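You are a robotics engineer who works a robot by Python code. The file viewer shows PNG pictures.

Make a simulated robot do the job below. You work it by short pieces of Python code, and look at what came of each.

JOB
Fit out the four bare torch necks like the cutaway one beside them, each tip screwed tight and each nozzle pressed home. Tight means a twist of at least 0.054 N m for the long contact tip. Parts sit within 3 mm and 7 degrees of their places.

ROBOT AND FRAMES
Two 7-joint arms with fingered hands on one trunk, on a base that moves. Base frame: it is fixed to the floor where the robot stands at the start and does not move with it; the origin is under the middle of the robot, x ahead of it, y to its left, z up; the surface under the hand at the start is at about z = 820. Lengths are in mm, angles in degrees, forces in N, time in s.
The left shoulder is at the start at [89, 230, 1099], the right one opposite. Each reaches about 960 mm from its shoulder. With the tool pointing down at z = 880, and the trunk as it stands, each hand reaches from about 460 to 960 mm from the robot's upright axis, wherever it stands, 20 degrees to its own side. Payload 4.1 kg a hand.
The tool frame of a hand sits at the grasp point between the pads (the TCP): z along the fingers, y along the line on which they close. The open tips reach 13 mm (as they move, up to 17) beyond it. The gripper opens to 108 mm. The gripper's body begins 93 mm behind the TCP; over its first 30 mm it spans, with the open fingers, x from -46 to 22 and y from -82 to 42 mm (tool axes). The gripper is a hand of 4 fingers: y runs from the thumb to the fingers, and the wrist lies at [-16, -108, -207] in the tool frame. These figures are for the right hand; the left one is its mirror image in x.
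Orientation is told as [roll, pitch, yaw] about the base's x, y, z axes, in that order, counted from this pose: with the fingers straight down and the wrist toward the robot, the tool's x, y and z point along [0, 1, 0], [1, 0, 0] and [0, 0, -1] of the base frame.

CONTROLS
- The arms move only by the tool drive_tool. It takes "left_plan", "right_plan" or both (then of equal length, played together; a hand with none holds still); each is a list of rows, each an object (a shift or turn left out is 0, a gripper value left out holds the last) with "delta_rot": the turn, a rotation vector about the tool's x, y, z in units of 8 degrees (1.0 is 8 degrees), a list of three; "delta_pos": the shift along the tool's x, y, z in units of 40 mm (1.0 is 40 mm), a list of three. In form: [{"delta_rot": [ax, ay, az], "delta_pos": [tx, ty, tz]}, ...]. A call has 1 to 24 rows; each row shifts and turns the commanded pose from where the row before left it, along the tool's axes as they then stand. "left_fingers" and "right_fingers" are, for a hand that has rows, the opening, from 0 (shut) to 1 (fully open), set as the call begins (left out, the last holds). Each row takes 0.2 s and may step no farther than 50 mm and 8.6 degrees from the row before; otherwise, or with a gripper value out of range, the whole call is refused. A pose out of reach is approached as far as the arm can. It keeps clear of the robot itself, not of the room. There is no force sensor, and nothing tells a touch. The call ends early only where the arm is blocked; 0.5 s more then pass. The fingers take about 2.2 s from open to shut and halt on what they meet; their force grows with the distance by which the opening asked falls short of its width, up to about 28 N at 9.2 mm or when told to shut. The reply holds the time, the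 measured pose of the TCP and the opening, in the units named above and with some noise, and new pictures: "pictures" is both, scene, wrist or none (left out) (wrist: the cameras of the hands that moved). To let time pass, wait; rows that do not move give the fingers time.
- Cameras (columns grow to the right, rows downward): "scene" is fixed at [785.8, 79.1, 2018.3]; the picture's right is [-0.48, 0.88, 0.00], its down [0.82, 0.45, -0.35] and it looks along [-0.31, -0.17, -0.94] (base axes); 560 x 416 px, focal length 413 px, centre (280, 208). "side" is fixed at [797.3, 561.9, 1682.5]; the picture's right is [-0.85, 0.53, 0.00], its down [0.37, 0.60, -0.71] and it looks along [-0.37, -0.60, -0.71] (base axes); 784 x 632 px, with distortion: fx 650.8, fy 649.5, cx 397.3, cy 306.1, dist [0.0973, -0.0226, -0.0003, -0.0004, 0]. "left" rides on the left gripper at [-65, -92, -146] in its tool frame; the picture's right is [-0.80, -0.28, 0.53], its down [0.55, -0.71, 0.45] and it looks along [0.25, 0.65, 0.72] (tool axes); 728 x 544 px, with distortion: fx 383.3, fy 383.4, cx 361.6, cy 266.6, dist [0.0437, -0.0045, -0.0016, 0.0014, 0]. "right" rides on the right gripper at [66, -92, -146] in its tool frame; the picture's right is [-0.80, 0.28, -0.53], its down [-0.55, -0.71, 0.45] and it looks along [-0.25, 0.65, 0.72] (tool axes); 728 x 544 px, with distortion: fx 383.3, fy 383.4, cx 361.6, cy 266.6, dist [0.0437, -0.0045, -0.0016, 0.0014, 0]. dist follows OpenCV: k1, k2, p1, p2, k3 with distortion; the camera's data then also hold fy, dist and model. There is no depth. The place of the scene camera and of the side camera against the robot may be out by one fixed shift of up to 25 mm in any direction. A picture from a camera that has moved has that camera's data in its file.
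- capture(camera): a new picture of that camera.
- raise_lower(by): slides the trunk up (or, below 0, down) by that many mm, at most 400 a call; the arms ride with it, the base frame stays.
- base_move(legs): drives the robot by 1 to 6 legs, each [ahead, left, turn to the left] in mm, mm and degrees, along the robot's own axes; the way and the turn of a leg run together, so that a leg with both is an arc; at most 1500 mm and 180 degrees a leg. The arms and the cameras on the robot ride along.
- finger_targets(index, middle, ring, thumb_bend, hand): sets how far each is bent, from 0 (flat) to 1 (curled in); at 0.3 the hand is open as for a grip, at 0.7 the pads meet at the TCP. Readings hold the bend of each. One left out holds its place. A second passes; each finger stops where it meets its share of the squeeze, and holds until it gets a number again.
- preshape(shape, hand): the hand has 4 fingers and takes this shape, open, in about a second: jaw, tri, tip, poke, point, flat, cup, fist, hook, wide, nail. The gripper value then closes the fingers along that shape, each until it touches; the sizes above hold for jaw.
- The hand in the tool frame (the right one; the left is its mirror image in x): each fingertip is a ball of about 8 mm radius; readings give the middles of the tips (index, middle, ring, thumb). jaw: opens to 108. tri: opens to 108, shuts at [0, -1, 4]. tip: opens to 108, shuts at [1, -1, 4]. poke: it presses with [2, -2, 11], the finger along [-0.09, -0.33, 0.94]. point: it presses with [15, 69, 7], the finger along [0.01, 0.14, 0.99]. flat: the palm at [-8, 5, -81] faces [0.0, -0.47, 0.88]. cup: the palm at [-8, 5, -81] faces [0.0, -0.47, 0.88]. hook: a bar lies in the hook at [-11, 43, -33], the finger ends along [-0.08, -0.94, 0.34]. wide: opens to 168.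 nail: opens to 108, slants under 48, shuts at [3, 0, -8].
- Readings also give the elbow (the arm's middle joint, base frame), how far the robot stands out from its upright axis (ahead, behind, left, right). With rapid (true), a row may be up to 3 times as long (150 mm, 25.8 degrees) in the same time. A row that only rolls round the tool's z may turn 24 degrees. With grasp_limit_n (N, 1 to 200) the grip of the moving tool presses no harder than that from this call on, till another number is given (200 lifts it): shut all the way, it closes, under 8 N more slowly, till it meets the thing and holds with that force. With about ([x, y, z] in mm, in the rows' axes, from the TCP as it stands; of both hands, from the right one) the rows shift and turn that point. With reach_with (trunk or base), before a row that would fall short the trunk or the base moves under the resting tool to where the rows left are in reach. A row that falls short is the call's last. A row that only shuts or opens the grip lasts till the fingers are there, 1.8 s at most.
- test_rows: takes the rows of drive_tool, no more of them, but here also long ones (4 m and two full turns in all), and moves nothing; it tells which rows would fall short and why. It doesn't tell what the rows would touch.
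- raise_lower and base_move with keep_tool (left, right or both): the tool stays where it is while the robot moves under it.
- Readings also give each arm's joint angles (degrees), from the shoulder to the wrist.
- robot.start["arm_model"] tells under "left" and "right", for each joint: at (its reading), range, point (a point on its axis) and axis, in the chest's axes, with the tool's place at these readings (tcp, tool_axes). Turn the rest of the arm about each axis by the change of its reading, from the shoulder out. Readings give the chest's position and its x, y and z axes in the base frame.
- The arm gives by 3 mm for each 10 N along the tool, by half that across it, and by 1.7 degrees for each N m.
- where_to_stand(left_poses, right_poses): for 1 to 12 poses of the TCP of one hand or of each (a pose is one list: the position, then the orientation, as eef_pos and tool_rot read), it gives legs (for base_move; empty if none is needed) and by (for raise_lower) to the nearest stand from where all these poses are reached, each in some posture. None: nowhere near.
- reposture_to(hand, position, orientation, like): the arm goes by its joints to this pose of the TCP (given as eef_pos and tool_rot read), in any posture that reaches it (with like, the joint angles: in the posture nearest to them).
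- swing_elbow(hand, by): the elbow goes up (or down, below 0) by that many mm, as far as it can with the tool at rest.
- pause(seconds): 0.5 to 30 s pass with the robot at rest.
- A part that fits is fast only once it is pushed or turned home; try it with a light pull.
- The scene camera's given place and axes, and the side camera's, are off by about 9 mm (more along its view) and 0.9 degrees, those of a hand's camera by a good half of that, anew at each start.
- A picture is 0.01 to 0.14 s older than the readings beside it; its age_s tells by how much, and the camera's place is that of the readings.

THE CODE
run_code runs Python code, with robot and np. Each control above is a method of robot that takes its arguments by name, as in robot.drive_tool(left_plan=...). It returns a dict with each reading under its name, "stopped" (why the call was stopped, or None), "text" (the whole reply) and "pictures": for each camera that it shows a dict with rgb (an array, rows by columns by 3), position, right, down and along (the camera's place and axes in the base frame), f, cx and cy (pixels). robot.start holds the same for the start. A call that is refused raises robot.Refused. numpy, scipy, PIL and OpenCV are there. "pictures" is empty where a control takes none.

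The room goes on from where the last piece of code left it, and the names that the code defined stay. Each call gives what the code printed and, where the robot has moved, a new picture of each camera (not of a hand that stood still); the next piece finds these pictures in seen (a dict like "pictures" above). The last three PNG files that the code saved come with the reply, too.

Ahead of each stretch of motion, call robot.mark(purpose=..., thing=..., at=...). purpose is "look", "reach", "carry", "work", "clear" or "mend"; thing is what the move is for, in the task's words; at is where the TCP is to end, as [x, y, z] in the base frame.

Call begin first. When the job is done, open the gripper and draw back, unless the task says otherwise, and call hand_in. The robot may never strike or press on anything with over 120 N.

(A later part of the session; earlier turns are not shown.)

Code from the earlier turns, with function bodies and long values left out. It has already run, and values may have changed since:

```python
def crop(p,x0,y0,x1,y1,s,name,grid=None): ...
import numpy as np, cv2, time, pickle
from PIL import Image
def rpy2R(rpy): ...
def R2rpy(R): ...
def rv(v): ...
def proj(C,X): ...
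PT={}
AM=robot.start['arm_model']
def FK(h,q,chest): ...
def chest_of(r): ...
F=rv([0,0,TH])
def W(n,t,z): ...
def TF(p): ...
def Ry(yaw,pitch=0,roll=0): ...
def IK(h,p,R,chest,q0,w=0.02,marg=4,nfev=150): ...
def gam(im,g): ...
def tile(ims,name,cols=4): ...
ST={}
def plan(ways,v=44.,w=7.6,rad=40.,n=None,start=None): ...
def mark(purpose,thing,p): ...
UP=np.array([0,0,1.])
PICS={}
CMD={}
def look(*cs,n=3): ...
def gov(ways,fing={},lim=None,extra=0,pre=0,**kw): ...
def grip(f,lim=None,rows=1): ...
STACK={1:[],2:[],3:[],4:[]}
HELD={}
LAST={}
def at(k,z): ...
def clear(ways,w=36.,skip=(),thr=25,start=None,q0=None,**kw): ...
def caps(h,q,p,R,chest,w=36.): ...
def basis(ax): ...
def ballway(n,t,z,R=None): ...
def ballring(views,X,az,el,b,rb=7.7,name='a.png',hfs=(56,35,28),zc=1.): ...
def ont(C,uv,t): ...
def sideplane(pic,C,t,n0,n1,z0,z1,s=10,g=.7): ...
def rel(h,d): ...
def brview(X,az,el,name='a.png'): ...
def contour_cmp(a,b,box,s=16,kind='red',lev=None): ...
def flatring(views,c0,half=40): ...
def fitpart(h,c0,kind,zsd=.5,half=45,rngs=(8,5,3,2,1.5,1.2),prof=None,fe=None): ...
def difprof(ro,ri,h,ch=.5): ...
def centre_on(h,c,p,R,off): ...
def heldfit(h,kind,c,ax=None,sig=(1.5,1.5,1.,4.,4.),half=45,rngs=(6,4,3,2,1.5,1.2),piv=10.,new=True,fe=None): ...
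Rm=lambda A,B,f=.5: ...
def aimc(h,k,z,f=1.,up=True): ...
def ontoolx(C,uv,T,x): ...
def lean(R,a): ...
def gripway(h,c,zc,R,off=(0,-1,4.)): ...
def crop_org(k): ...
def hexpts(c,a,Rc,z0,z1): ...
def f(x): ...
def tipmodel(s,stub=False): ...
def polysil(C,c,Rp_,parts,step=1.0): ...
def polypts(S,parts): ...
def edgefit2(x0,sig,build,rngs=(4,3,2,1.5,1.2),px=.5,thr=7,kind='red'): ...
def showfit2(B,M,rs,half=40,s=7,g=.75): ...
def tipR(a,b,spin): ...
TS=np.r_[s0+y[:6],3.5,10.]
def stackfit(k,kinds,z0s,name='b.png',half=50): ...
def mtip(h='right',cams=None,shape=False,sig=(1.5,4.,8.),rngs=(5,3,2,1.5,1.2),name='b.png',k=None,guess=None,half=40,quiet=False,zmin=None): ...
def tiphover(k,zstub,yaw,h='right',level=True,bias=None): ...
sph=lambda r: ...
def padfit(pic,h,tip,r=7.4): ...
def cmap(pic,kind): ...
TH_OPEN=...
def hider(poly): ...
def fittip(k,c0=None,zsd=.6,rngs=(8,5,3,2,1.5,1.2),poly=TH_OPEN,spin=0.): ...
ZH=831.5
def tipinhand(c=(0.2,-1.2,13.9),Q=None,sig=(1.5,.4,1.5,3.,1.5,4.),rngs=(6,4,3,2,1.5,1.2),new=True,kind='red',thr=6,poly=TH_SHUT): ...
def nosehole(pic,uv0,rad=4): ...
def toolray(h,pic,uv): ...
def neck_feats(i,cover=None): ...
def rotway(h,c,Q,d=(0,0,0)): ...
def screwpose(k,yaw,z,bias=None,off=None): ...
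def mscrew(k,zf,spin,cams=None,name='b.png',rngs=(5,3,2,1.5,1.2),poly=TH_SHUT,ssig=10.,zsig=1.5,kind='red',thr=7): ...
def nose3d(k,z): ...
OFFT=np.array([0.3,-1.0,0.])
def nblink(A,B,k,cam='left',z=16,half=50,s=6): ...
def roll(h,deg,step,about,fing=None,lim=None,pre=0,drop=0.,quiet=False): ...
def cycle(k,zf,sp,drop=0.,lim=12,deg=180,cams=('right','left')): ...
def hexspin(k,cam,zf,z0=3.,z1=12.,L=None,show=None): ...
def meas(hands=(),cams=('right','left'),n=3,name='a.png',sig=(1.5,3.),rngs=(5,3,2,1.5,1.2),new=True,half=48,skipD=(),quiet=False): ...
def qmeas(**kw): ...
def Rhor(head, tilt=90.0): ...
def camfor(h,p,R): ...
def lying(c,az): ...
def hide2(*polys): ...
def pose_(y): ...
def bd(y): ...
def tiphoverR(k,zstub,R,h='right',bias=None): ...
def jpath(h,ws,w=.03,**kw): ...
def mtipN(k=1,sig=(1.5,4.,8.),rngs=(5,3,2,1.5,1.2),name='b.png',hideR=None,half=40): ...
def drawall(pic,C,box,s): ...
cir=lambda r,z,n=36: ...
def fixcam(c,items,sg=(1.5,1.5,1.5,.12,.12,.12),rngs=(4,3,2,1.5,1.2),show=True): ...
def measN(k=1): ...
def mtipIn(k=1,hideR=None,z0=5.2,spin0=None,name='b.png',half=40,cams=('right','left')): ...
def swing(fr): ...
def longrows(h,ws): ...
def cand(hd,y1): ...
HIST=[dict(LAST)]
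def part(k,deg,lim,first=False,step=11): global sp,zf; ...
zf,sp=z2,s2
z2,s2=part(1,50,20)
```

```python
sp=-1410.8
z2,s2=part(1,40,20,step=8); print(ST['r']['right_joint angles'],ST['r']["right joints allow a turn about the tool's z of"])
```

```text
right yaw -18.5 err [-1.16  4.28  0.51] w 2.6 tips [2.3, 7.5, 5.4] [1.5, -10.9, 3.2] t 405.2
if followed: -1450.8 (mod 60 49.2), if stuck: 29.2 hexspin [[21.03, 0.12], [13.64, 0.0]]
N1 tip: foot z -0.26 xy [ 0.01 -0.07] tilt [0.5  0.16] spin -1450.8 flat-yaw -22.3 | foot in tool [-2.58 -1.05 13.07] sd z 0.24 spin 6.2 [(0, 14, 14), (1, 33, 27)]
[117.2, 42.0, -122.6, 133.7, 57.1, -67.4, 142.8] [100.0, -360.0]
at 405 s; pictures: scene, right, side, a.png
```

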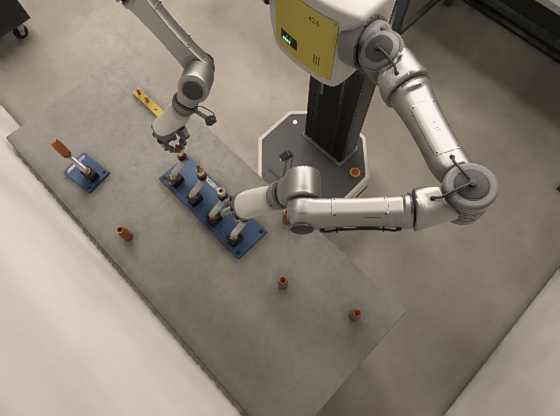

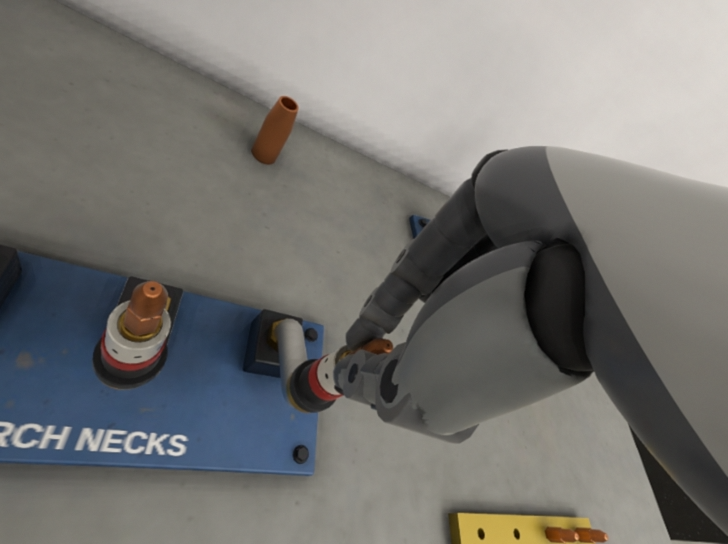

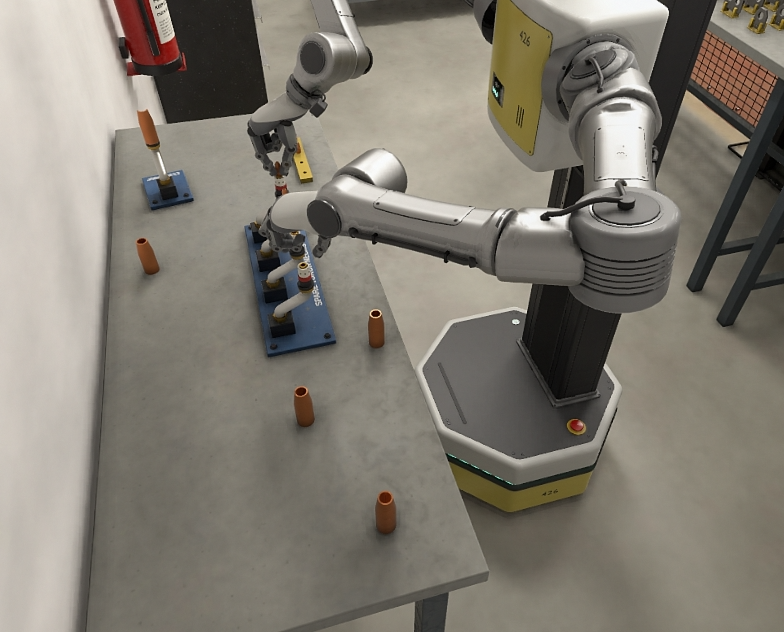

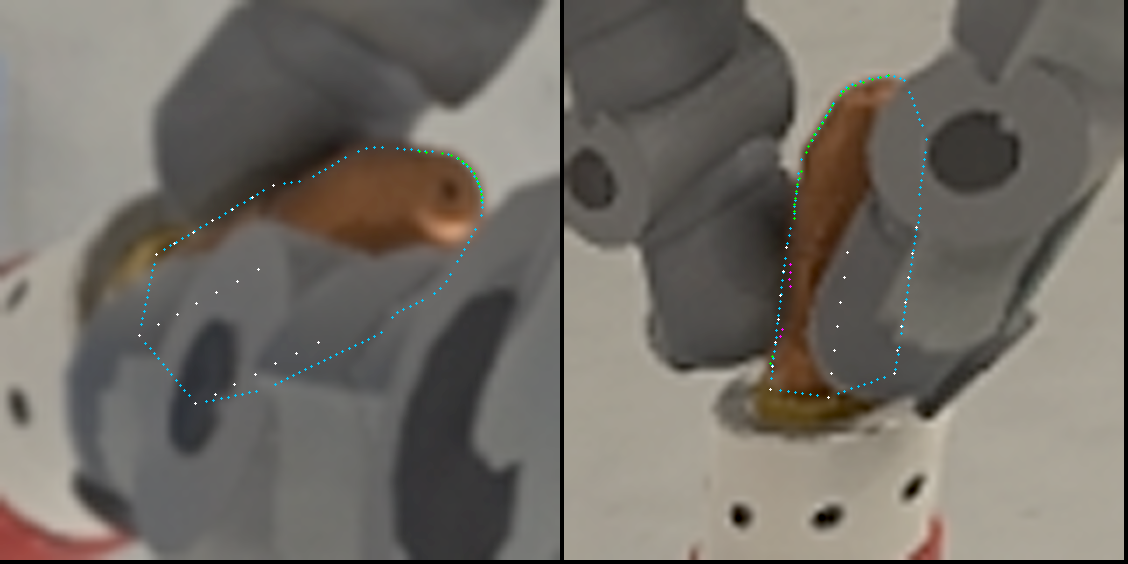

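```python
r=grip({'right':0.22})
qmeas(); HIST.append(dict(LAST)); print([hexspin(1,c,0.) for c in ('left','right')])
for s0_ in (-1425,-1445): z2,s2=mscrew(1,0.,s0_,poly=TH_OPEN,name='a.png',ssig=15.)
```

```text
right w 24.2 tips [[0.5, 19.5, 4.6], [-8.7, -5.0, -51.9], [-27.7, -7.3, -60.3], [-0.7, -20.1, 3.2]] circum (array([17.42, -0.83]), np.float64(26.4504272515305)) err [-1.97  1.2   1.84] t 407.1 None
[(np.float64(12.173425448532242), np.float64(-0.10689210891723633)), (np.float64(15.57148490511824), np.float64(-0.141586701075236))]
N1 tip: foot z -0.23 xy [-0.08 -0.08] tilt [0.06 0.51] spin -1431.0 flat-yaw -2.3 | foot in tool [ 0.36 -0.9  14.48] sd z 0.20 spin 1.1 [(0, 76, 73), (1, 78, 70)]
N1 tip: foot z -0.19 xy [-0.1  -0.09] tilt [-0.03  0.56] spin -1433.1 flat-yaw -4.4 | foot in tool [ 0.34 -0.92 14.44] sd z 0.20 spin 1.2 [(0, 72, 65), (1, 78, 71)]
at 407 s; pictures: scene, right, side, a.png
```

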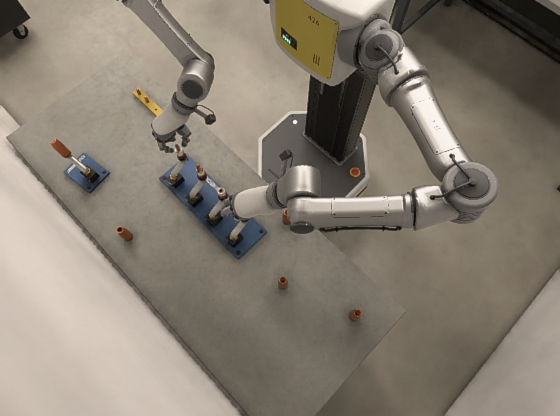

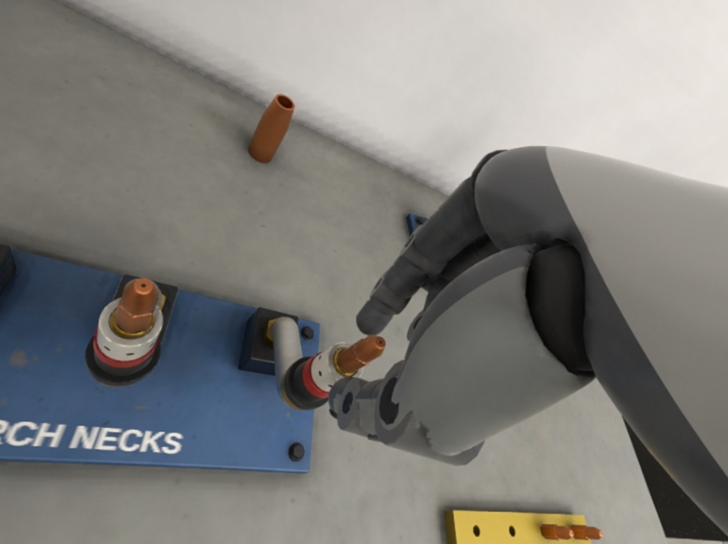

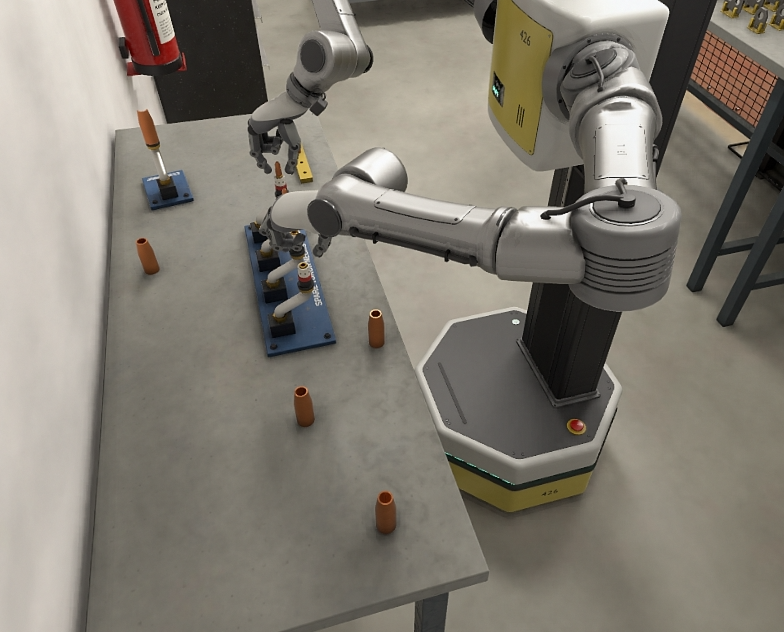

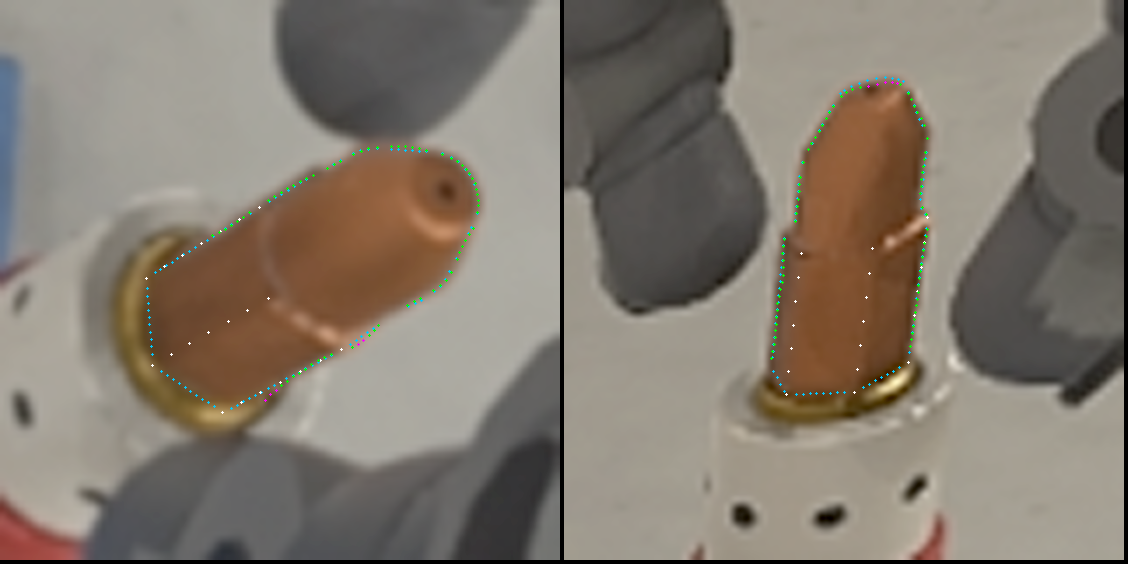

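```python
STACK[1].append(('T',np.zeros(3),UP)); SPIN={1:11.,2:56.5}
ch=chest_of(ST['r']); qL0=np.array(ST['r']['left_joint angles']); print(qL0,AM['left']['range'])
def RLp(rp): return F@rpy2R(rp)
for pos in ((590,150,1010),(560,160,1010),(600,148,985)):
  for rp in ((-25,-8,-10),(-30,-8,0),(-35,-10,-10),(-30,0,-15),(-40,-5,0),(-40,-15,10),(-35,5,-5)):
    R=RLp(rp); C=camfor('left',W(*pos),R); q,e=IK('left',W(*pos),R,ch,qL0,marg=6)
    print(pos,rp,[proj(C,PT['N%d'%i]+UP*15).round().tolist() for i in (1,2,3,4)],TF(C['t']).round(),q.round(),round(e,1))
```

```text
[  64.1   82.5  -66.4  115.2  -93.4   34.6 -154. ] [[-66.0, 170.0], [-23.0, 147.0], [-147.0, 147.0], [2.0, 144.0], [-164.0, 164.0], [-115.0, 115.0], [-172.0, 172.0]]
(590, 150, 1010) (-25, -8, -10) [[1033.0, 72.0], [941.0, 123.0], [836.0, 181.0], [719.0, 245.0]] [ 478.  174. 1155.] [  16.   75.   -7.   98.  -90.   54. -166.] 21.3
(590, 150, 1010) (-30, -8, 0) [[1173.0, 179.0], [1048.0, 219.0], [909.0, 263.0], [758.0, 310.0]] [ 476.  168. 1154.] [  12.   71.   -1.   97.  -88.   52. -166.] 0.5
(590, 150, 1010) (-35, -10, -10) [[898.0, 182.0], [838.0, 211.0], [765.0, 246.0], [677.0, 288.0]] [ 479.  202. 1148.] [  13.   65.    3.   96.  -90.   60. -166.] 33.3
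(590, 150, 1010) (-30, 0, -15) [[889.0, 99.0], [826.0, 140.0], [753.0, 187.0], [666.0, 244.0]] [ 505.  191. 1169.] [  22.   68.   -4.   92.  -90.   70. -166.] 32.9
(590, 150, 1010) (-40, -5, 0) [[986.0, 277.0], [906.0, 297.0], [812.0, 320.0], [702.0, 347.0]] [ 484.  195. 1155.] [  13.   59.    9.   93.  -90.   65. -166.] 6.6
(590, 150, 1010) (-40, -15, 10) [[1245.0, 355.0], [1105.0, 368.0], [949.0, 382.0], [779.0, 397.0]] [ 455.  172. 1134.] [   3.   81.  -11.  102.  -74.   22. -166.] 0.0
(590, 150, 1010) (-35, 5, -5) [[971.0, 197.0], [890.0, 227.0], [797.0, 263.0], [691.0, 304.0]] [ 514.  188. 1174.] [  21.   62.    2.   87.  -90.   76. -166.] 5.0
(560, 160, 1010) (-25, -8, -10) [[968.0, 60.0], [880.0, 106.0], [783.0, 157.0], [675.0, 214.0]] [ 448.  184. 1155.] [   9.   75.    1.  102.  -90.   55. -166.] 22.7
(560, 160, 1010) (-30, -8, 0) [[1096.0, 154.0], [979.0, 190.0], [851.0, 228.0], [716.0, 269.0]] [ 446.  178. 1154.] [   5.   69.    7.  101.  -90.   56. -166.] 2.0
(560, 160, 1010) (-35, -10, -10) [[852.0, 167.0], [792.0, 192.0], [722.0, 222.0], [639.0, 258.0]] [ 449.  212. 1148.] [   8.   64.   10.  100.  -90.   63. -166.] 34.4
(560, 160, 1010) (-30, 0, -15) [[845.0, 83.0], [784.0, 120.0], [713.0, 162.0], [629.0, 212.0]] [ 475.  201. 1169.] [  16.   67.    3.   96.  -90.   73. -166.] 33.2
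(560, 160, 1010) (-40, -5, 0) [[937.0, 250.0], [859.0, 266.0], [771.0, 285.0], [669.0, 307.0]] [ 454.  205. 1155.] [   8.   58.   15.   96.  -90.   68. -166.] 7.5
(560, 160, 1010) (-40, -15, 10) [[1156.0, 318.0], [1026.0, 329.0], [885.0, 339.0], [736.0, 351.0]] [ 425.  182. 1134.] [  -6.   76.    2.  104.  -78.   28. -166.] 0.0
(560, 160, 1010) (-35, 5, -5) [[928.0, 169.0], [850.0, 196.0], [762.0, 227.0], [661.0, 262.0]] [ 484.  198. 1174.] [  16.   62.    8.   91.  -90.   78. -166.] 5.0
(600, 148, 985) (-25, -8, -10) [[1102.0, 30.0], [1005.0, 84.0], [892.0, 146.0], [763.0, 217.0]] [ 488.  172. 1130.] [  18.   76.  -14.   97.  -90.   48. -166.] 23.3
(600, 148, 985) (-30, -8, 0) [[1265.0, 144.0], [1134.0, 187.0], [981.0, 236.0], [812.0, 289.0]] [ 486.  166. 1129.] [  13.   70.   -5.   96.  -90.   50. -166.] 3.3
(600, 148, 985) (-35, -10, -10) [[946.0, 156.0], [885.0, 185.0], [810.0, 221.0], [717.0, 265.0]] [ 489.  200. 1123.] [  13.   67.   -2.   95.  -90.   54. -166.] 36.6
(600, 148, 985) (-30, 0, -15) [[941.0, 70.0], [877.0, 112.0], [801.0, 162.0], [708.0, 223.0]] [ 515.  189. 1144.] [  23.   69.  -10.   91.  -90.   65. -166.] 36.1
(600, 148, 985) (-40, -5, 0) [[1051.0, 259.0], [968.0, 280.0], [869.0, 304.0], [751.0, 334.0]] [ 494.  193. 1130.] [  13.   60.    4.   92.  -90.   61. -166.] 10.9
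(600, 148, 985) (-40, -15, 10) [[1341.0, 330.0], [1197.0, 345.0], [1026.0, 361.0], [837.0, 376.0]] [ 465.  170. 1109.] [   5.   75.  -10.   99.  -79.   26. -166.] 0.1
(600, 148, 985) (-35, 5, -5) [[1039.0, 178.0], [955.0, 211.0], [856.0, 249.0], [740.0, 294.0]] [ 524.  186. 1149.] [  21.   62.   -2.   86.  -90.   72. -166.] 9.2
at 407 s; pictures: none, as the robot has not moved
```

```python
rng_=np.random.default_rng(0); RGL=np.array(AM['left']['range'])
def sols(h,p,R,n=14):
    out=[]
    for i in range(n):
        q,e=IK(h,p,R,ch,rng_.uniform(RGL[:,0]*.7,RGL[:,1]*.7),w=.005,marg=5,nfev=60)
        if e<1: out.append(q.round())
    return out
for pos,rp in (((570,150,1010),(-14,-8,-50)),):
    R=RLp(rp); C=camfor('left',W(*pos),R); print([proj(C,PT['N%d'%i]+UP*15).round().tolist() for i in (1,2,3,4)],TF(C['t']).round())
    for q in sols('left',W(*pos),R): print(q)
for pos,rp in (((570,150,1010),(-14,-8,-50)),((570,150,1010),(-20,5,-40)),((570,150,1010),(-30,10,-30)),((540,150,1030),(-25,10,-30)),((570,150,1010),(0,0,-70)),((570,150,1010),(-10,10,-50))):
    R=RLp(rp); C=camfor('left',W(*pos),R)
    t=robot.test_rows(**plan({'left':[(W(*pos),R)]},start=CMD))
    print(pos,rp,[proj(C,PT['N%d'%i]+UP*15).round().tolist() for i in (3,4)],t['text'][:260].replace('\n',' | '))
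```

```text
[[547.0, -4.0], [532.0, 33.0], [514.0, 80.0], [490.0, 140.0]] [ 476.  220. 1153.]
[  81.   92. -107.   91.  -18.   47.  107.]
[ 104.   16.  126.   82.  -75. -110. -118.]
[ 28.  68. -13.  81. -69.  78. 138.]
[ 28.  68. -13.  81. -69.  78. 138.]
[-61. 140.  17.  91.  24.  47.  78.]
[ 58.  91. -59. 103. 134. -51. -37.]
[ 25.  68.  -3. 104. 105. -78. -19.]
[ 56.  90. -72.  87. -32.  53. 118.]
[ 58.  90. -74.  88. -31.  53. 117.]
[ 27.  63.  -6.  81. -76.  83. 139.]
[  29.   40.   20.  105.   84. -110.  -17.]
(570, 150, 1010) (-14, -8, -50) [[514.0, 80.0], [490.0, 140.0]] left hand would fall short: row 2, 3, 4, 5, 6 (row 2: joint 7 at its end (1 is at the shoulder); short by 35.0 mm and 4.0 degrees; another posture of the arm reaches the last pose; with reach_with the robot looks for a place from which the rows are in reach) | l
(570, 150, 1010) (-20, 5, -40) [[573.0, 50.0], [530.0, 125.0]] left hand would fall short: row 2, 3, 4, 5, 6 (row 2: joint 7 at its end (1 is at the shoulder); short by 25.0 mm and 3.0 degrees; another posture of the arm reaches the last pose; with reach_with the robot looks for a place from which the rows are in reach) | l
(570, 150, 1010) (-30, 10, -30) [[626.0, 105.0], [568.0, 169.0]] left hand would fall short: row 3, 4, 5, 6 (row 3: joint 7 at its end (1 is at the shoulder); short by 45.0 mm and 5.0 degrees; another posture of the arm reaches the last pose; with reach_with the robot looks for a place from which the rows are in reach) | left
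(540, 150, 1030) (-25, 10, -30) [[587.0, 87.0], [526.0, 153.0]] left hand would fall short: row 3, 4, 5, 6 (row 3: joint 7 at its end (1 is at the shoulder); short by 32.0 mm and 4.0 degrees; another posture of the arm reaches the last pose; with reach_with the robot looks for a place from which the rows are in reach) | left
(570, 150, 1010) (0, 0, -70) [[390.0, 37.0], [394.0, 103.0]] left hand would fall short: row 2, 3, 4, 5, 6, 7, 8 (row 2: joint 7 at its end (1 is at the shoulder); short by 19.0 mm and 4.0 degrees; another posture of the arm reaches the last pose; with reach_with the robot looks for a place from which the rows are in re
(570, 150, 1010) (-10, 10, -50) [[506.0, -27.0], [479.0, 69.0]] left hand would fall short: row 2, 3, 4, 5, 6 (row 2: joint 7 at its end (1 is at the shoulder); short by 30.0 mm and 4.0 degrees; another posture of the arm reaches the last pose; with reach_with the robot looks for a place from which the rows are in reach) | l
at 407 s; pictures: scene, side
```

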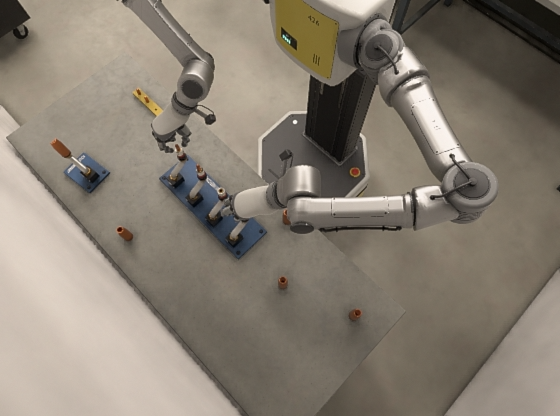

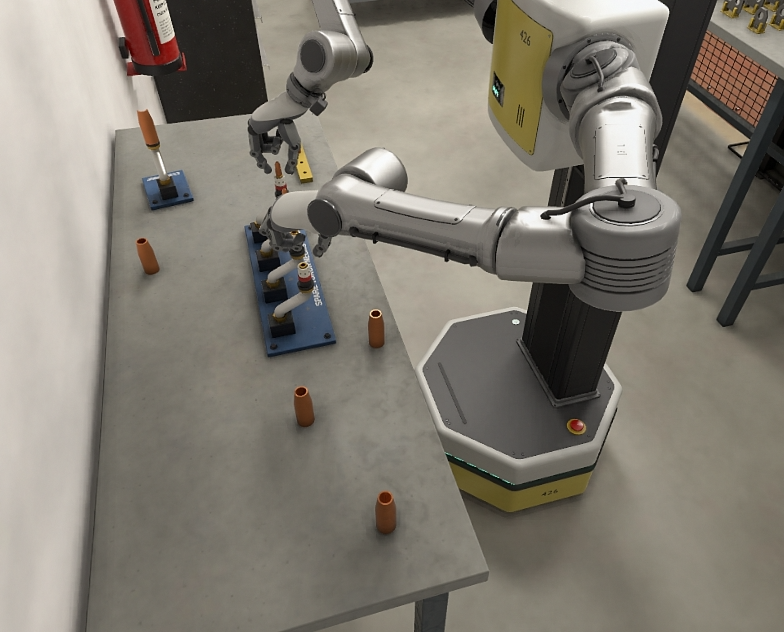

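```python
from scipy.optimize import minimize
qR_=np.array(ST['r']['right_joint angles'],float); sweep=[]
for k in (3,4):
    qq=qR_.copy()
    for yaw in (-32,-12,20,60,100,140,168,190):
        pR=screwpose(k,yaw,988); qq,e=IK('right',*pR,ch,qq,w=.03,marg=1); sweep.append(caps('right',qq,*pR,ch,22))
        if yaw in(-32,60,168,190): print(k,yaw,qq.round(),round(e,1))
SP=np.array([a+u*(b-a) for cp in sweep for a,b,r_ in cp.values() for u in np.linspace(0,1,6)]); SR=np.array([r_ for cp in sweep for a,b,r_ in cp.values() for u in range(6)])
def gapL(q,P_,R_):
    cp=caps('left',q,P_,R_,ch,36); LP=np.array([a+u*(b-a) for a,b,r_ in cp.values() for u in np.linspace(0,1,5)]); LR_=np.array([r_ for a,b,r_ in cp.values() for u in range(5)])
    return (np.linalg.norm(LP[:,None]-SP[None],axis=2)-LR_[:,None]-SR[None]).min(),(LP[:,2]-LR_).min()
def cost(q,verbose=False):
    P_,R_,_=FK('left',q,ch); C=camfor('left',P_,R_); uv=np.array([proj(C,PT['N%d'%i]+UP*12) for i in (3,4)]); d=np.linalg.norm(C['t']-PT['N3'])
    g,zm=gapL(q,P_,R_); h_=lambda x:max(0,x)**2
    c=sum(h_(u[0]-675)+h_(430-u[0])+h_(60-u[1])+h_(u[1]-480) for u in uv)*.05+h_(60-g)*2+h_(930-zm)+.3*d+.003*np.sum((q-qL0)**2)
    if verbose: print(q.round(),TF(P_).round(),np.round(R2rpy(F.T@R_)),uv.round().tolist(),'dist',round(d),'gap',round(g),'zmin',round(zm),'cam',TF(C['t']).round())
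    return c
bnds=[(a+7,b-7) for a,b in RGL]
for q0_ in (qL0,np.array([8,58,15,96,-90,68,-164.]),np.array([40,90,-40,110,-110,40,-160.])):
    s=minimize(cost,q0_,bounds=bnds,method='L-BFGS-B',options=dict(maxiter=60,eps=.05)); print(round(s.fun)); cost(s.x,True); qbest=s.x if q0_ is qL0 or s.fun<fb else qbest; fb=s.fun if q0_ is qL0 else min(fb,s.fun)
```

```text
3 -32 [ 118.   16. -108.  108.   84.  -78.  147.] 0.0
3 60 [ 116.   33. -123.  113.   41.  -16.   86.] 0.0
3 168 [ 114.    9. -140.   58.    6.   83.   38.] 0.0
3 190 [ 114.    3. -141.   48.   -2.   95.   22.] 0.0
4 -32 [ 117.    4. -102.   91.   87.  -82.  142.] 0.0
4 60 [ 116.   22. -116.  104.   57.  -20.   78.] 0.0
4 168 [ 109.   -6. -146.   32.   15.   95.   43.] 0.1
4 190 [ 102.  -13. -146.   11.    4.  112.   27.] 7.8
2655
[ -59.  140. -140.    9. -157.  108. -165.] [ 485.  323. 1601.] [-68.  -5.  14.] [[403.0, 620.0], [359.0, 619.0]] dist 934 gap 231 zmin 1214 cam [ 357.  406. 1706.]
131
[   7.   64.    0.  100.  -85.   68. -165.] [507. 104. 952.] [-37.   8.  -8.] [[673.0, 126.0], [565.0, 156.0]] dist 341 gap 65 zmin 930 cam [ 444.  150. 1119.]
120
[   9.   90.  -53.  136.  -30.   -6. -158.] [422. -51. 973.] [-78.  35.  12.] [[502.0, 213.0], [435.0, 124.0]] dist 306 gap 60 zmin 930 cam [ 373.   70. 1103.]
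at 407 s; pictures: none, as the robot has not moved
```

```python
LW=(W(510,108,968),RLp((-37,5,-7))); C=camfor('left',*LW); print([proj(C,PT['N%d'%i]+UP*15).round().tolist() for i in (2,3,4)])
cT=at('T3',ZH)+W(2,-1.5,0); RT=Ry(120)
hvT=(np.r_[cT[:2],874]-RT@np.array([.2,-1.2,0])-W(-1.5,0,0),RT)
ways={'right':[(CMD['right'][0]+W(0,-2,34),Ry(-12)),(W(545,-400,1015),Ry(25)),(W(500,-570,940),Ry(90)),(hvT[0]+UP*22,Ry(116)),hvT],
      'left':[(W(540,10,1018),RLp((-22,-5,-14))),LW]}
clear(ways,w=26,thr=15)
pl=plan(ways,start=CMD,w=8.2); t=robot.test_rows(**pl); print(len(pl['right_plan']),t['text'][:400])
```

```text
[[754.0, 129.0], [666.0, 154.0], [562.0, 182.0]]
20 rows; end q {'right': [84.0, 80.0, -106.0, 105.0, 139.0, -61.0, -104.0], 'left': [7.0, 82.0, -15.0, 103.0, -68.0, 47.0, -171.0]} near: {('right', 'thumb2', 'N1'): (10, 0), ('right', 'idx2', 'N1'): (13, 0)}
19 every row is in reach
left fingertips at the last pose, as now bent (base frame): [[541.0, -61.0, 965.0], [545.0, -46.0, 956.0], [540.0, 14.0, 999.0], [497.0, -30.0, 965.0]]
right fingertips at the last pose, as now bent (base frame): [[286.0, -702.0, 870.0], [301.0, -724.0, 926.0], [319.0, -722.0, 934.0], [296.0, -741.0, 870.0]]
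at 407 s; pictures: scene, side
```

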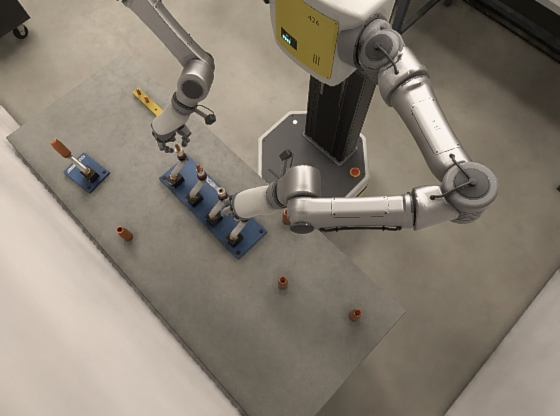

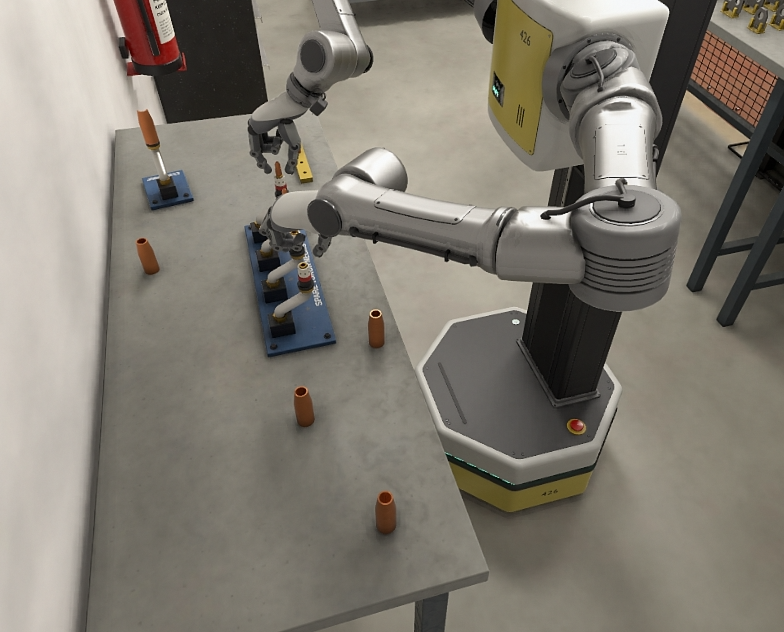

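```python
mark('reach','contact tip',np.r_[hvT[0][:2],845.4])
r=gov(ways,w=8.2,extra=1); print(r['right_joint angles'],r['left_joint angles'])
look('right',n=3)
c,p,R,im=fittip('T3',cT); tile(im,'a.png',1)
```

```text
right at [ 483.91 -609.06  874.94] [  0.08  -0.1  119.35] err [-4.88  2.51  0.94] w 24.2 t 411.5
left at [511.77 108.49 965.09] [-36.97   4.72  -7.25] err [ 1.77  0.49 -2.91] w 35.7 t 411.5
[84.8, 80.0, -107.0, 105.8, 139.2, -59.7, -103.5] [6.7, 82.0, -15.9, 102.4, -66.7, 45.5, -172.7]
T3 at [ 487.13 -611.58  831.25] spin -0.0 sd [0.13 0.28 0.51 2.17] inl 58 of 62 in tool [-1.63 -3.85 43.68] tool-cmd [-4.88  2.51  0.94]
at 411 s; pictures: scene, right, left, side, a.png
```

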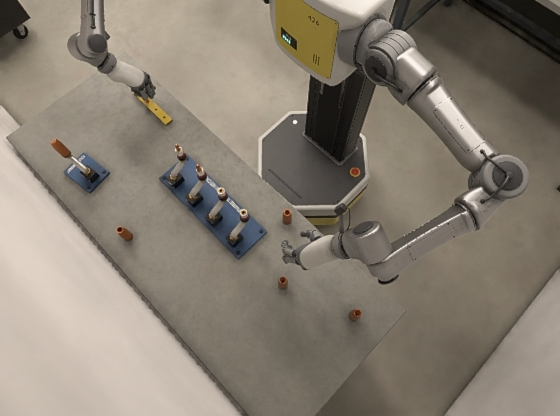

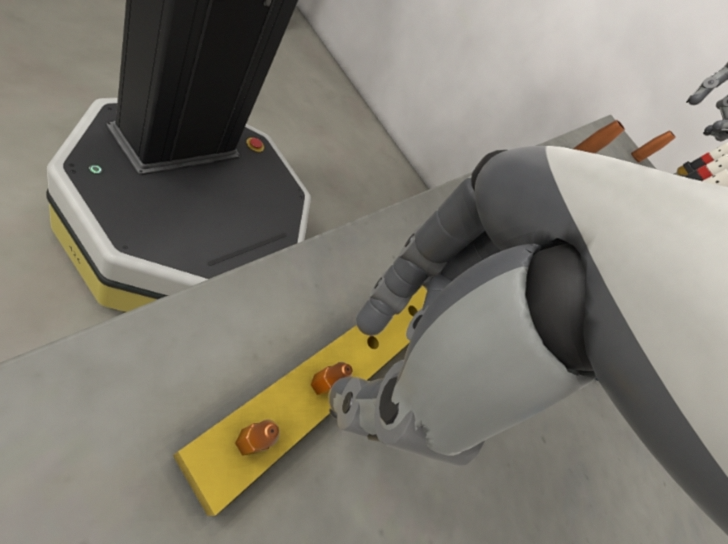

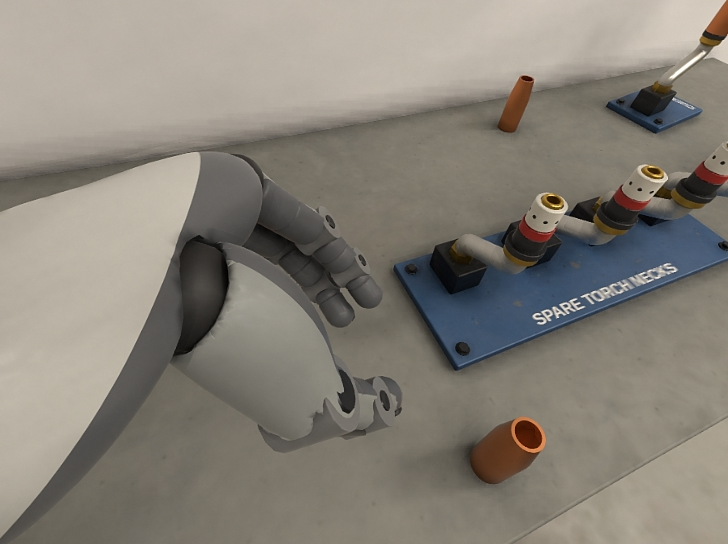

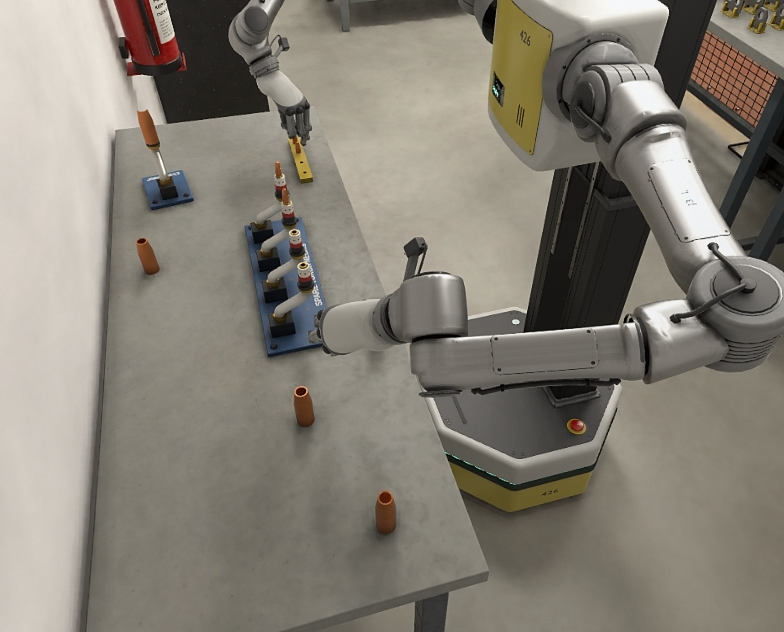

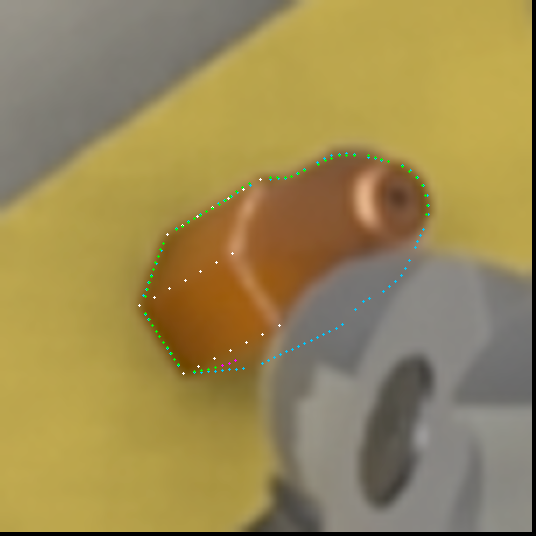

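```python
cT=c.copy(); cT[2]=ZH
pg=np.r_[cT[:2],ZH+13.9-.5]-RT@np.array([.3,-1.2,0])-W(-2.8,1.0,0)
r=gov({'right':[(pg+UP*16,RT),(pg,RT)]},v=8,rad=8,extra=1)
look('right',n=3); c,p,R,im=fittip('T3',cT,zsd=.4); tile(im,'a.png',1)
```

```text
right at [ 482.18 -611.01  845.27] [  0.04   0.08 119.17] err [-7.42  0.38  0.37] w 24.3 t 413.1
T3 at [ 486.22 -612.33  831.3 ] spin 7.0 sd [0.13 0.25 0.34 2.05] inl 52 of 72 in tool [-2.9  -3.1  13.98] tool-cmd [-7.42  0.38  0.37]
at 413 s; pictures: scene, right, side, a.png
```

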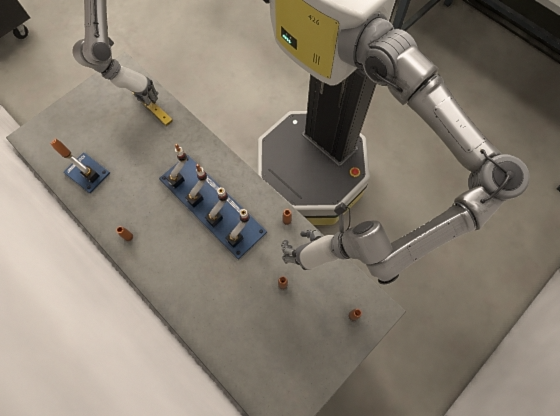

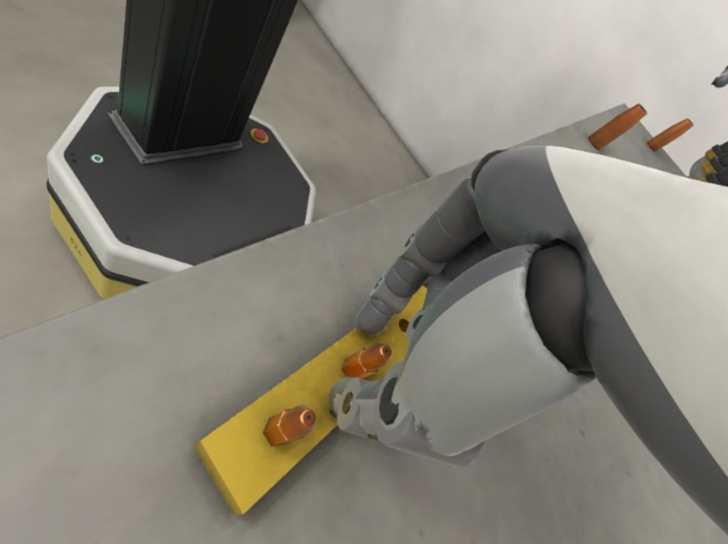

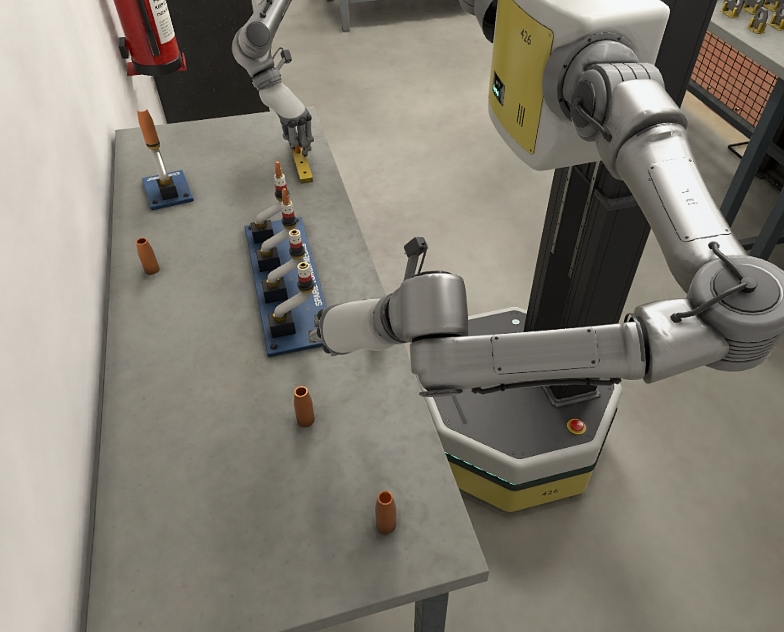

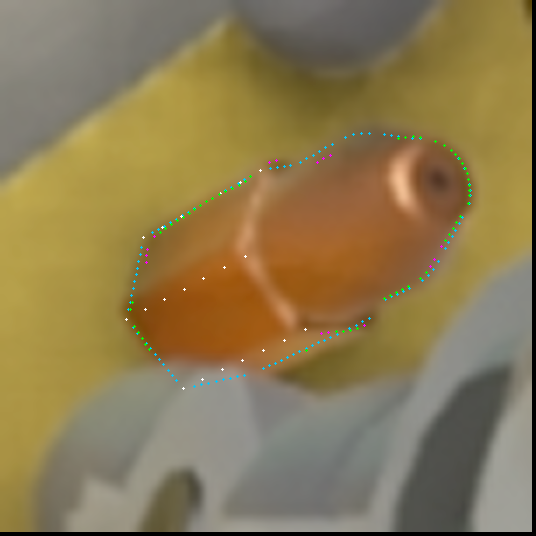

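```python
def nosein(zfoot,uv0=(383,346)):
    pic=PICS['right']; uv,s_=nosehole(pic,uv0,5); o,d=toolray('right',pic,uv); z=zfoot-TS[5]; X=o+d*(z-o[2])/d[2]; print('nose hole px',uv,'in tool',X); return X
nosein(13.9,(387,349))
r=gov({'right':[centre_on('right',c,p,R,(.3,-1.2,13.98))]},v=2.5,extra=1)
look('right',n=3); c,p,R,im=fittip('T3',c*[1,1,0]+UP*ZH,zsd=.4); tile(im,'a.png',1); nosein((R.T@(c-p))[2])
```

```text
nose hole px [385.93 350.12] in tool [ -2.92  -2.93 -13.71]
right at [ 486.2  -611.94  845.28] [  0.12  -0.04 119.17] err [-7.11 -0.45  0.37] w 24.4 t 414.0
T3 at [ 486.24 -612.2   831.31] spin -0.6 sd [0.11 0.22 0.31 1.8 ] inl 97 of 113 in tool [ 0.06 -0.25 13.97] tool-cmd [-7.11 -0.45  0.37]
nose hole px [381.8  340.78] in tool [  0.1   -0.02 -13.63]
at 414 s; pictures: scene, right, side, a.png
```

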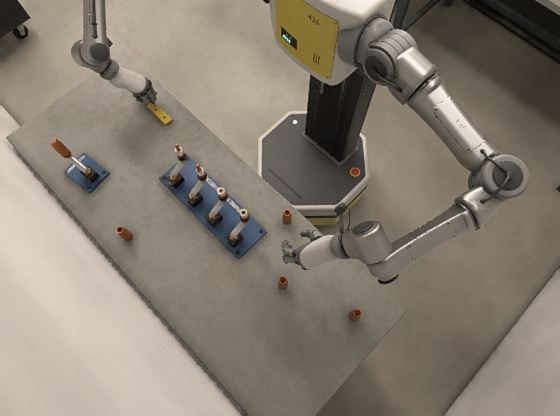

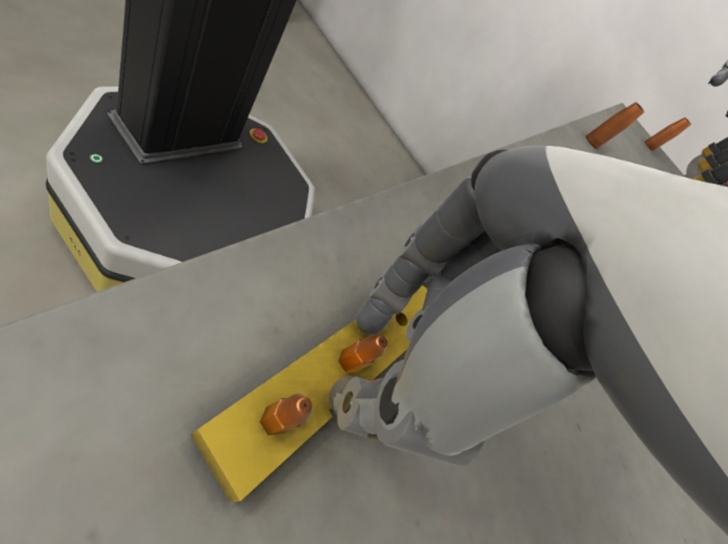

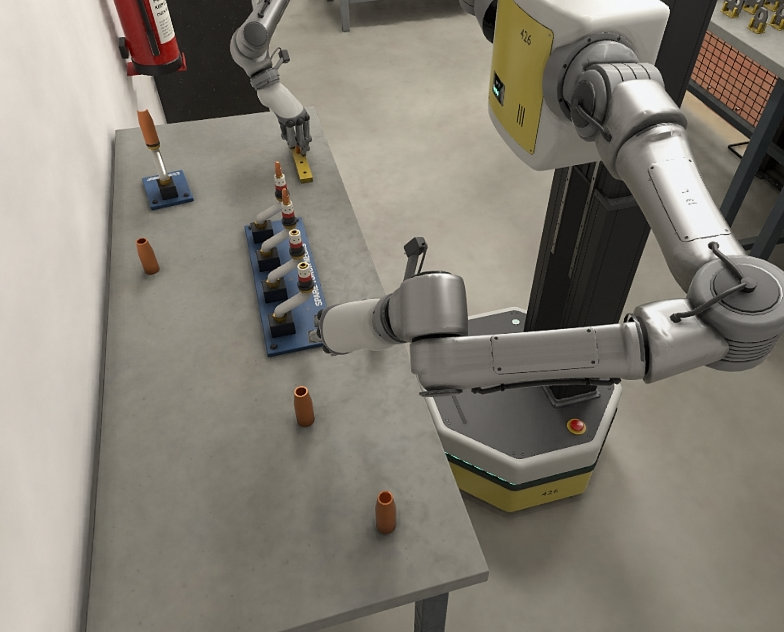

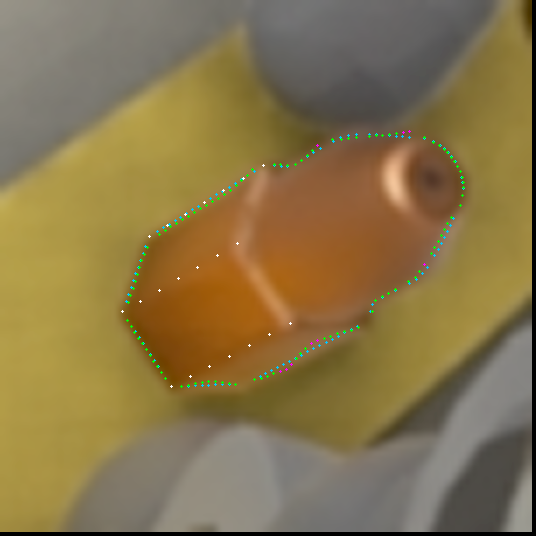

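```python
r=grip({'right':0},lim=8)
r=gov({'right':[rel('right',(0,0,20))]},v=10)
print(r['right_fingertips'])
look('right',n=3); X=nosein(13.9,(382,343))
pic=PICS['right']; Image.fromarray(gam(crop(pic,320,300,410,390,7,None),.75).astype(np.uint8)).save('a.png')
```

```text
right w 10.1 tips [[0.6, 13.5, 5.0], [-9.8, -4.5, -51.1], [-27.7, -7.3, -60.3], [-0.1, -13.1, 3.2]] circum (array([2.97, 0.13]), np.float64(13.579187518391466)) err [-6.44 -0.36  1.09] t 414.7 None
right at [ 488.28 -612.35  864.69] [  0.05   0.09 119.15] err [-5.03 -0.86 -0.21] w 4.7 t 416.1
[[0.8, 9.5, 4.7], [-9.1, -4.2, -60.3], [-27.0, -6.0, -69.5], [-0.3, -11.3, 2.8]]
nose hole px [380.62 338.36] in tool [  0.98   0.65 -13.71]
at 416 s; pictures: scene, right, side, a.png
```

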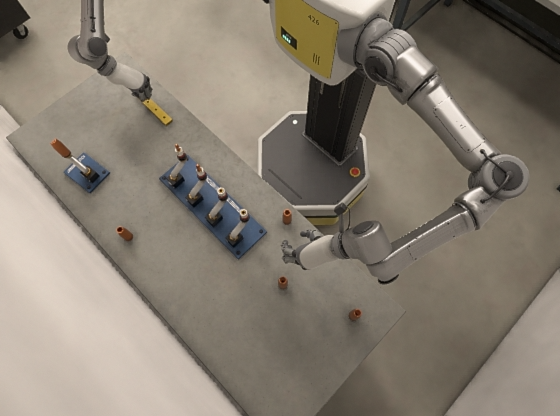

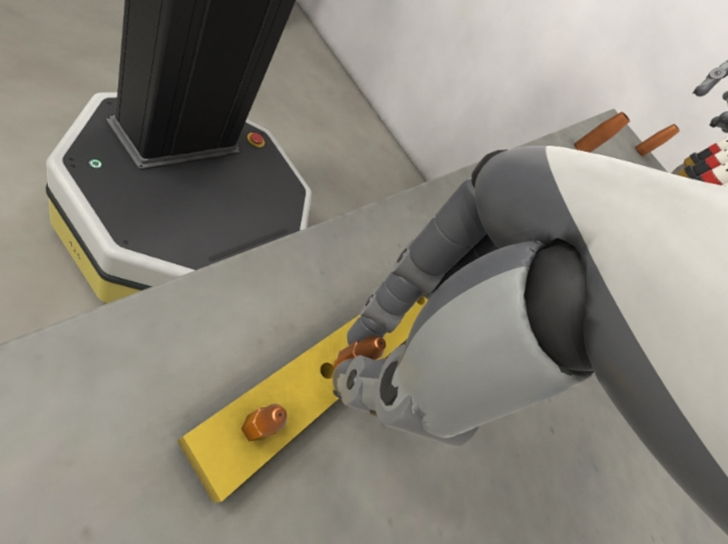

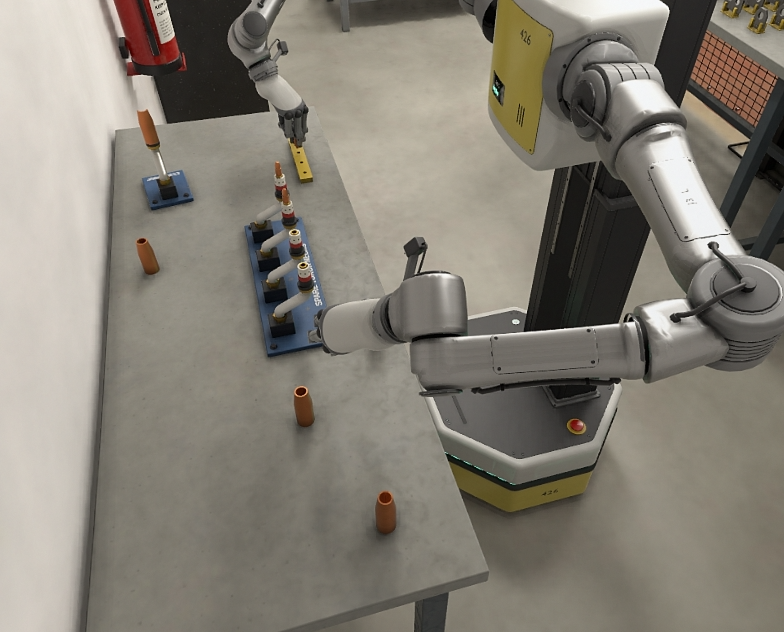

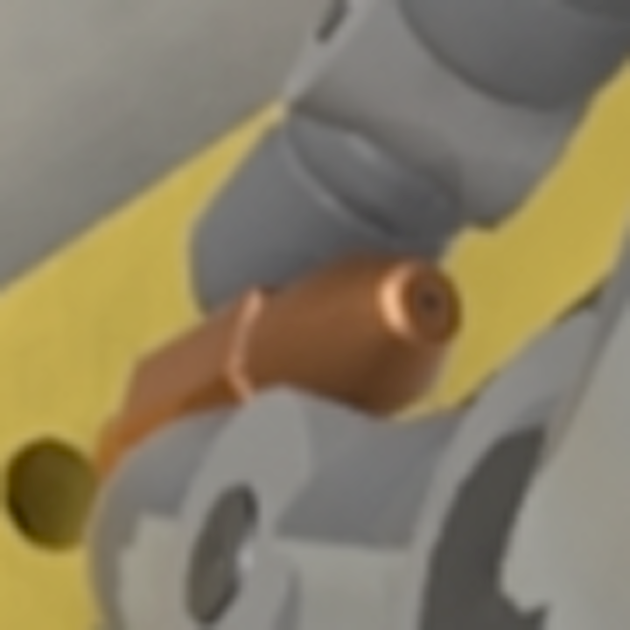

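```python
HELD['right']=dict(kind='T',Q=Ry(120).T@tipR(0,0,0))
im=tipinhand(c=(0.2,-1.6,13.9),new=False,sig=(1.5,.8,.8,4.,4.,4.),kind='cur',thr=4); tile(im,'a.png',1)
CMD['right']=(CMD['right'][0]+W(-4,0,0),rv([0,0,-.5])@CMD['right'][1])
hv=tiphover(3,8,170)
ways={'right':[(W(500,-560,960),Ry(126)),(W(545,-400,1045),Ry(140)),(W(557,-190,1045),Ry(162)),(hv[0]+UP*14,hv[1]),hv]}
clear(ways,w=6,thr=20); print(TF(hv[0]))
pl=plan(ways,start=CMD); t=robot.test_rows(**pl); print(len(pl['right_plan']),t['text'][:300])
```

```text
tip in hand: foot [ 0.79 -1.86 13.91] at pads [ 0.81 -1.63  3.92] axis [0.11 1.36] spin 0.6 sd [0.28 0.42 0.64 0.38 0.64 3.14] inl 61 of 66
15 rows; end q {'right': [101.0, 14.0, -87.0, 63.0, 143.0, -91.0, -105.0]} near: {('right', 'thumb2', 'N3'): (19, 14), ('right', 'idx2', 'N3'): (18, 14)}
[ 556.66 -133.81  998.81]
15 every row is in reach
right fingertips at the last pose, as now bent (base frame): [[488.0, -282.0, 996.0], [506.0, -280.0, 1060.0], [516.0, -264.0, 1069.0], [508.0, -290.0, 997.0]]
at 416 s; pictures: scene, side, a.png
```

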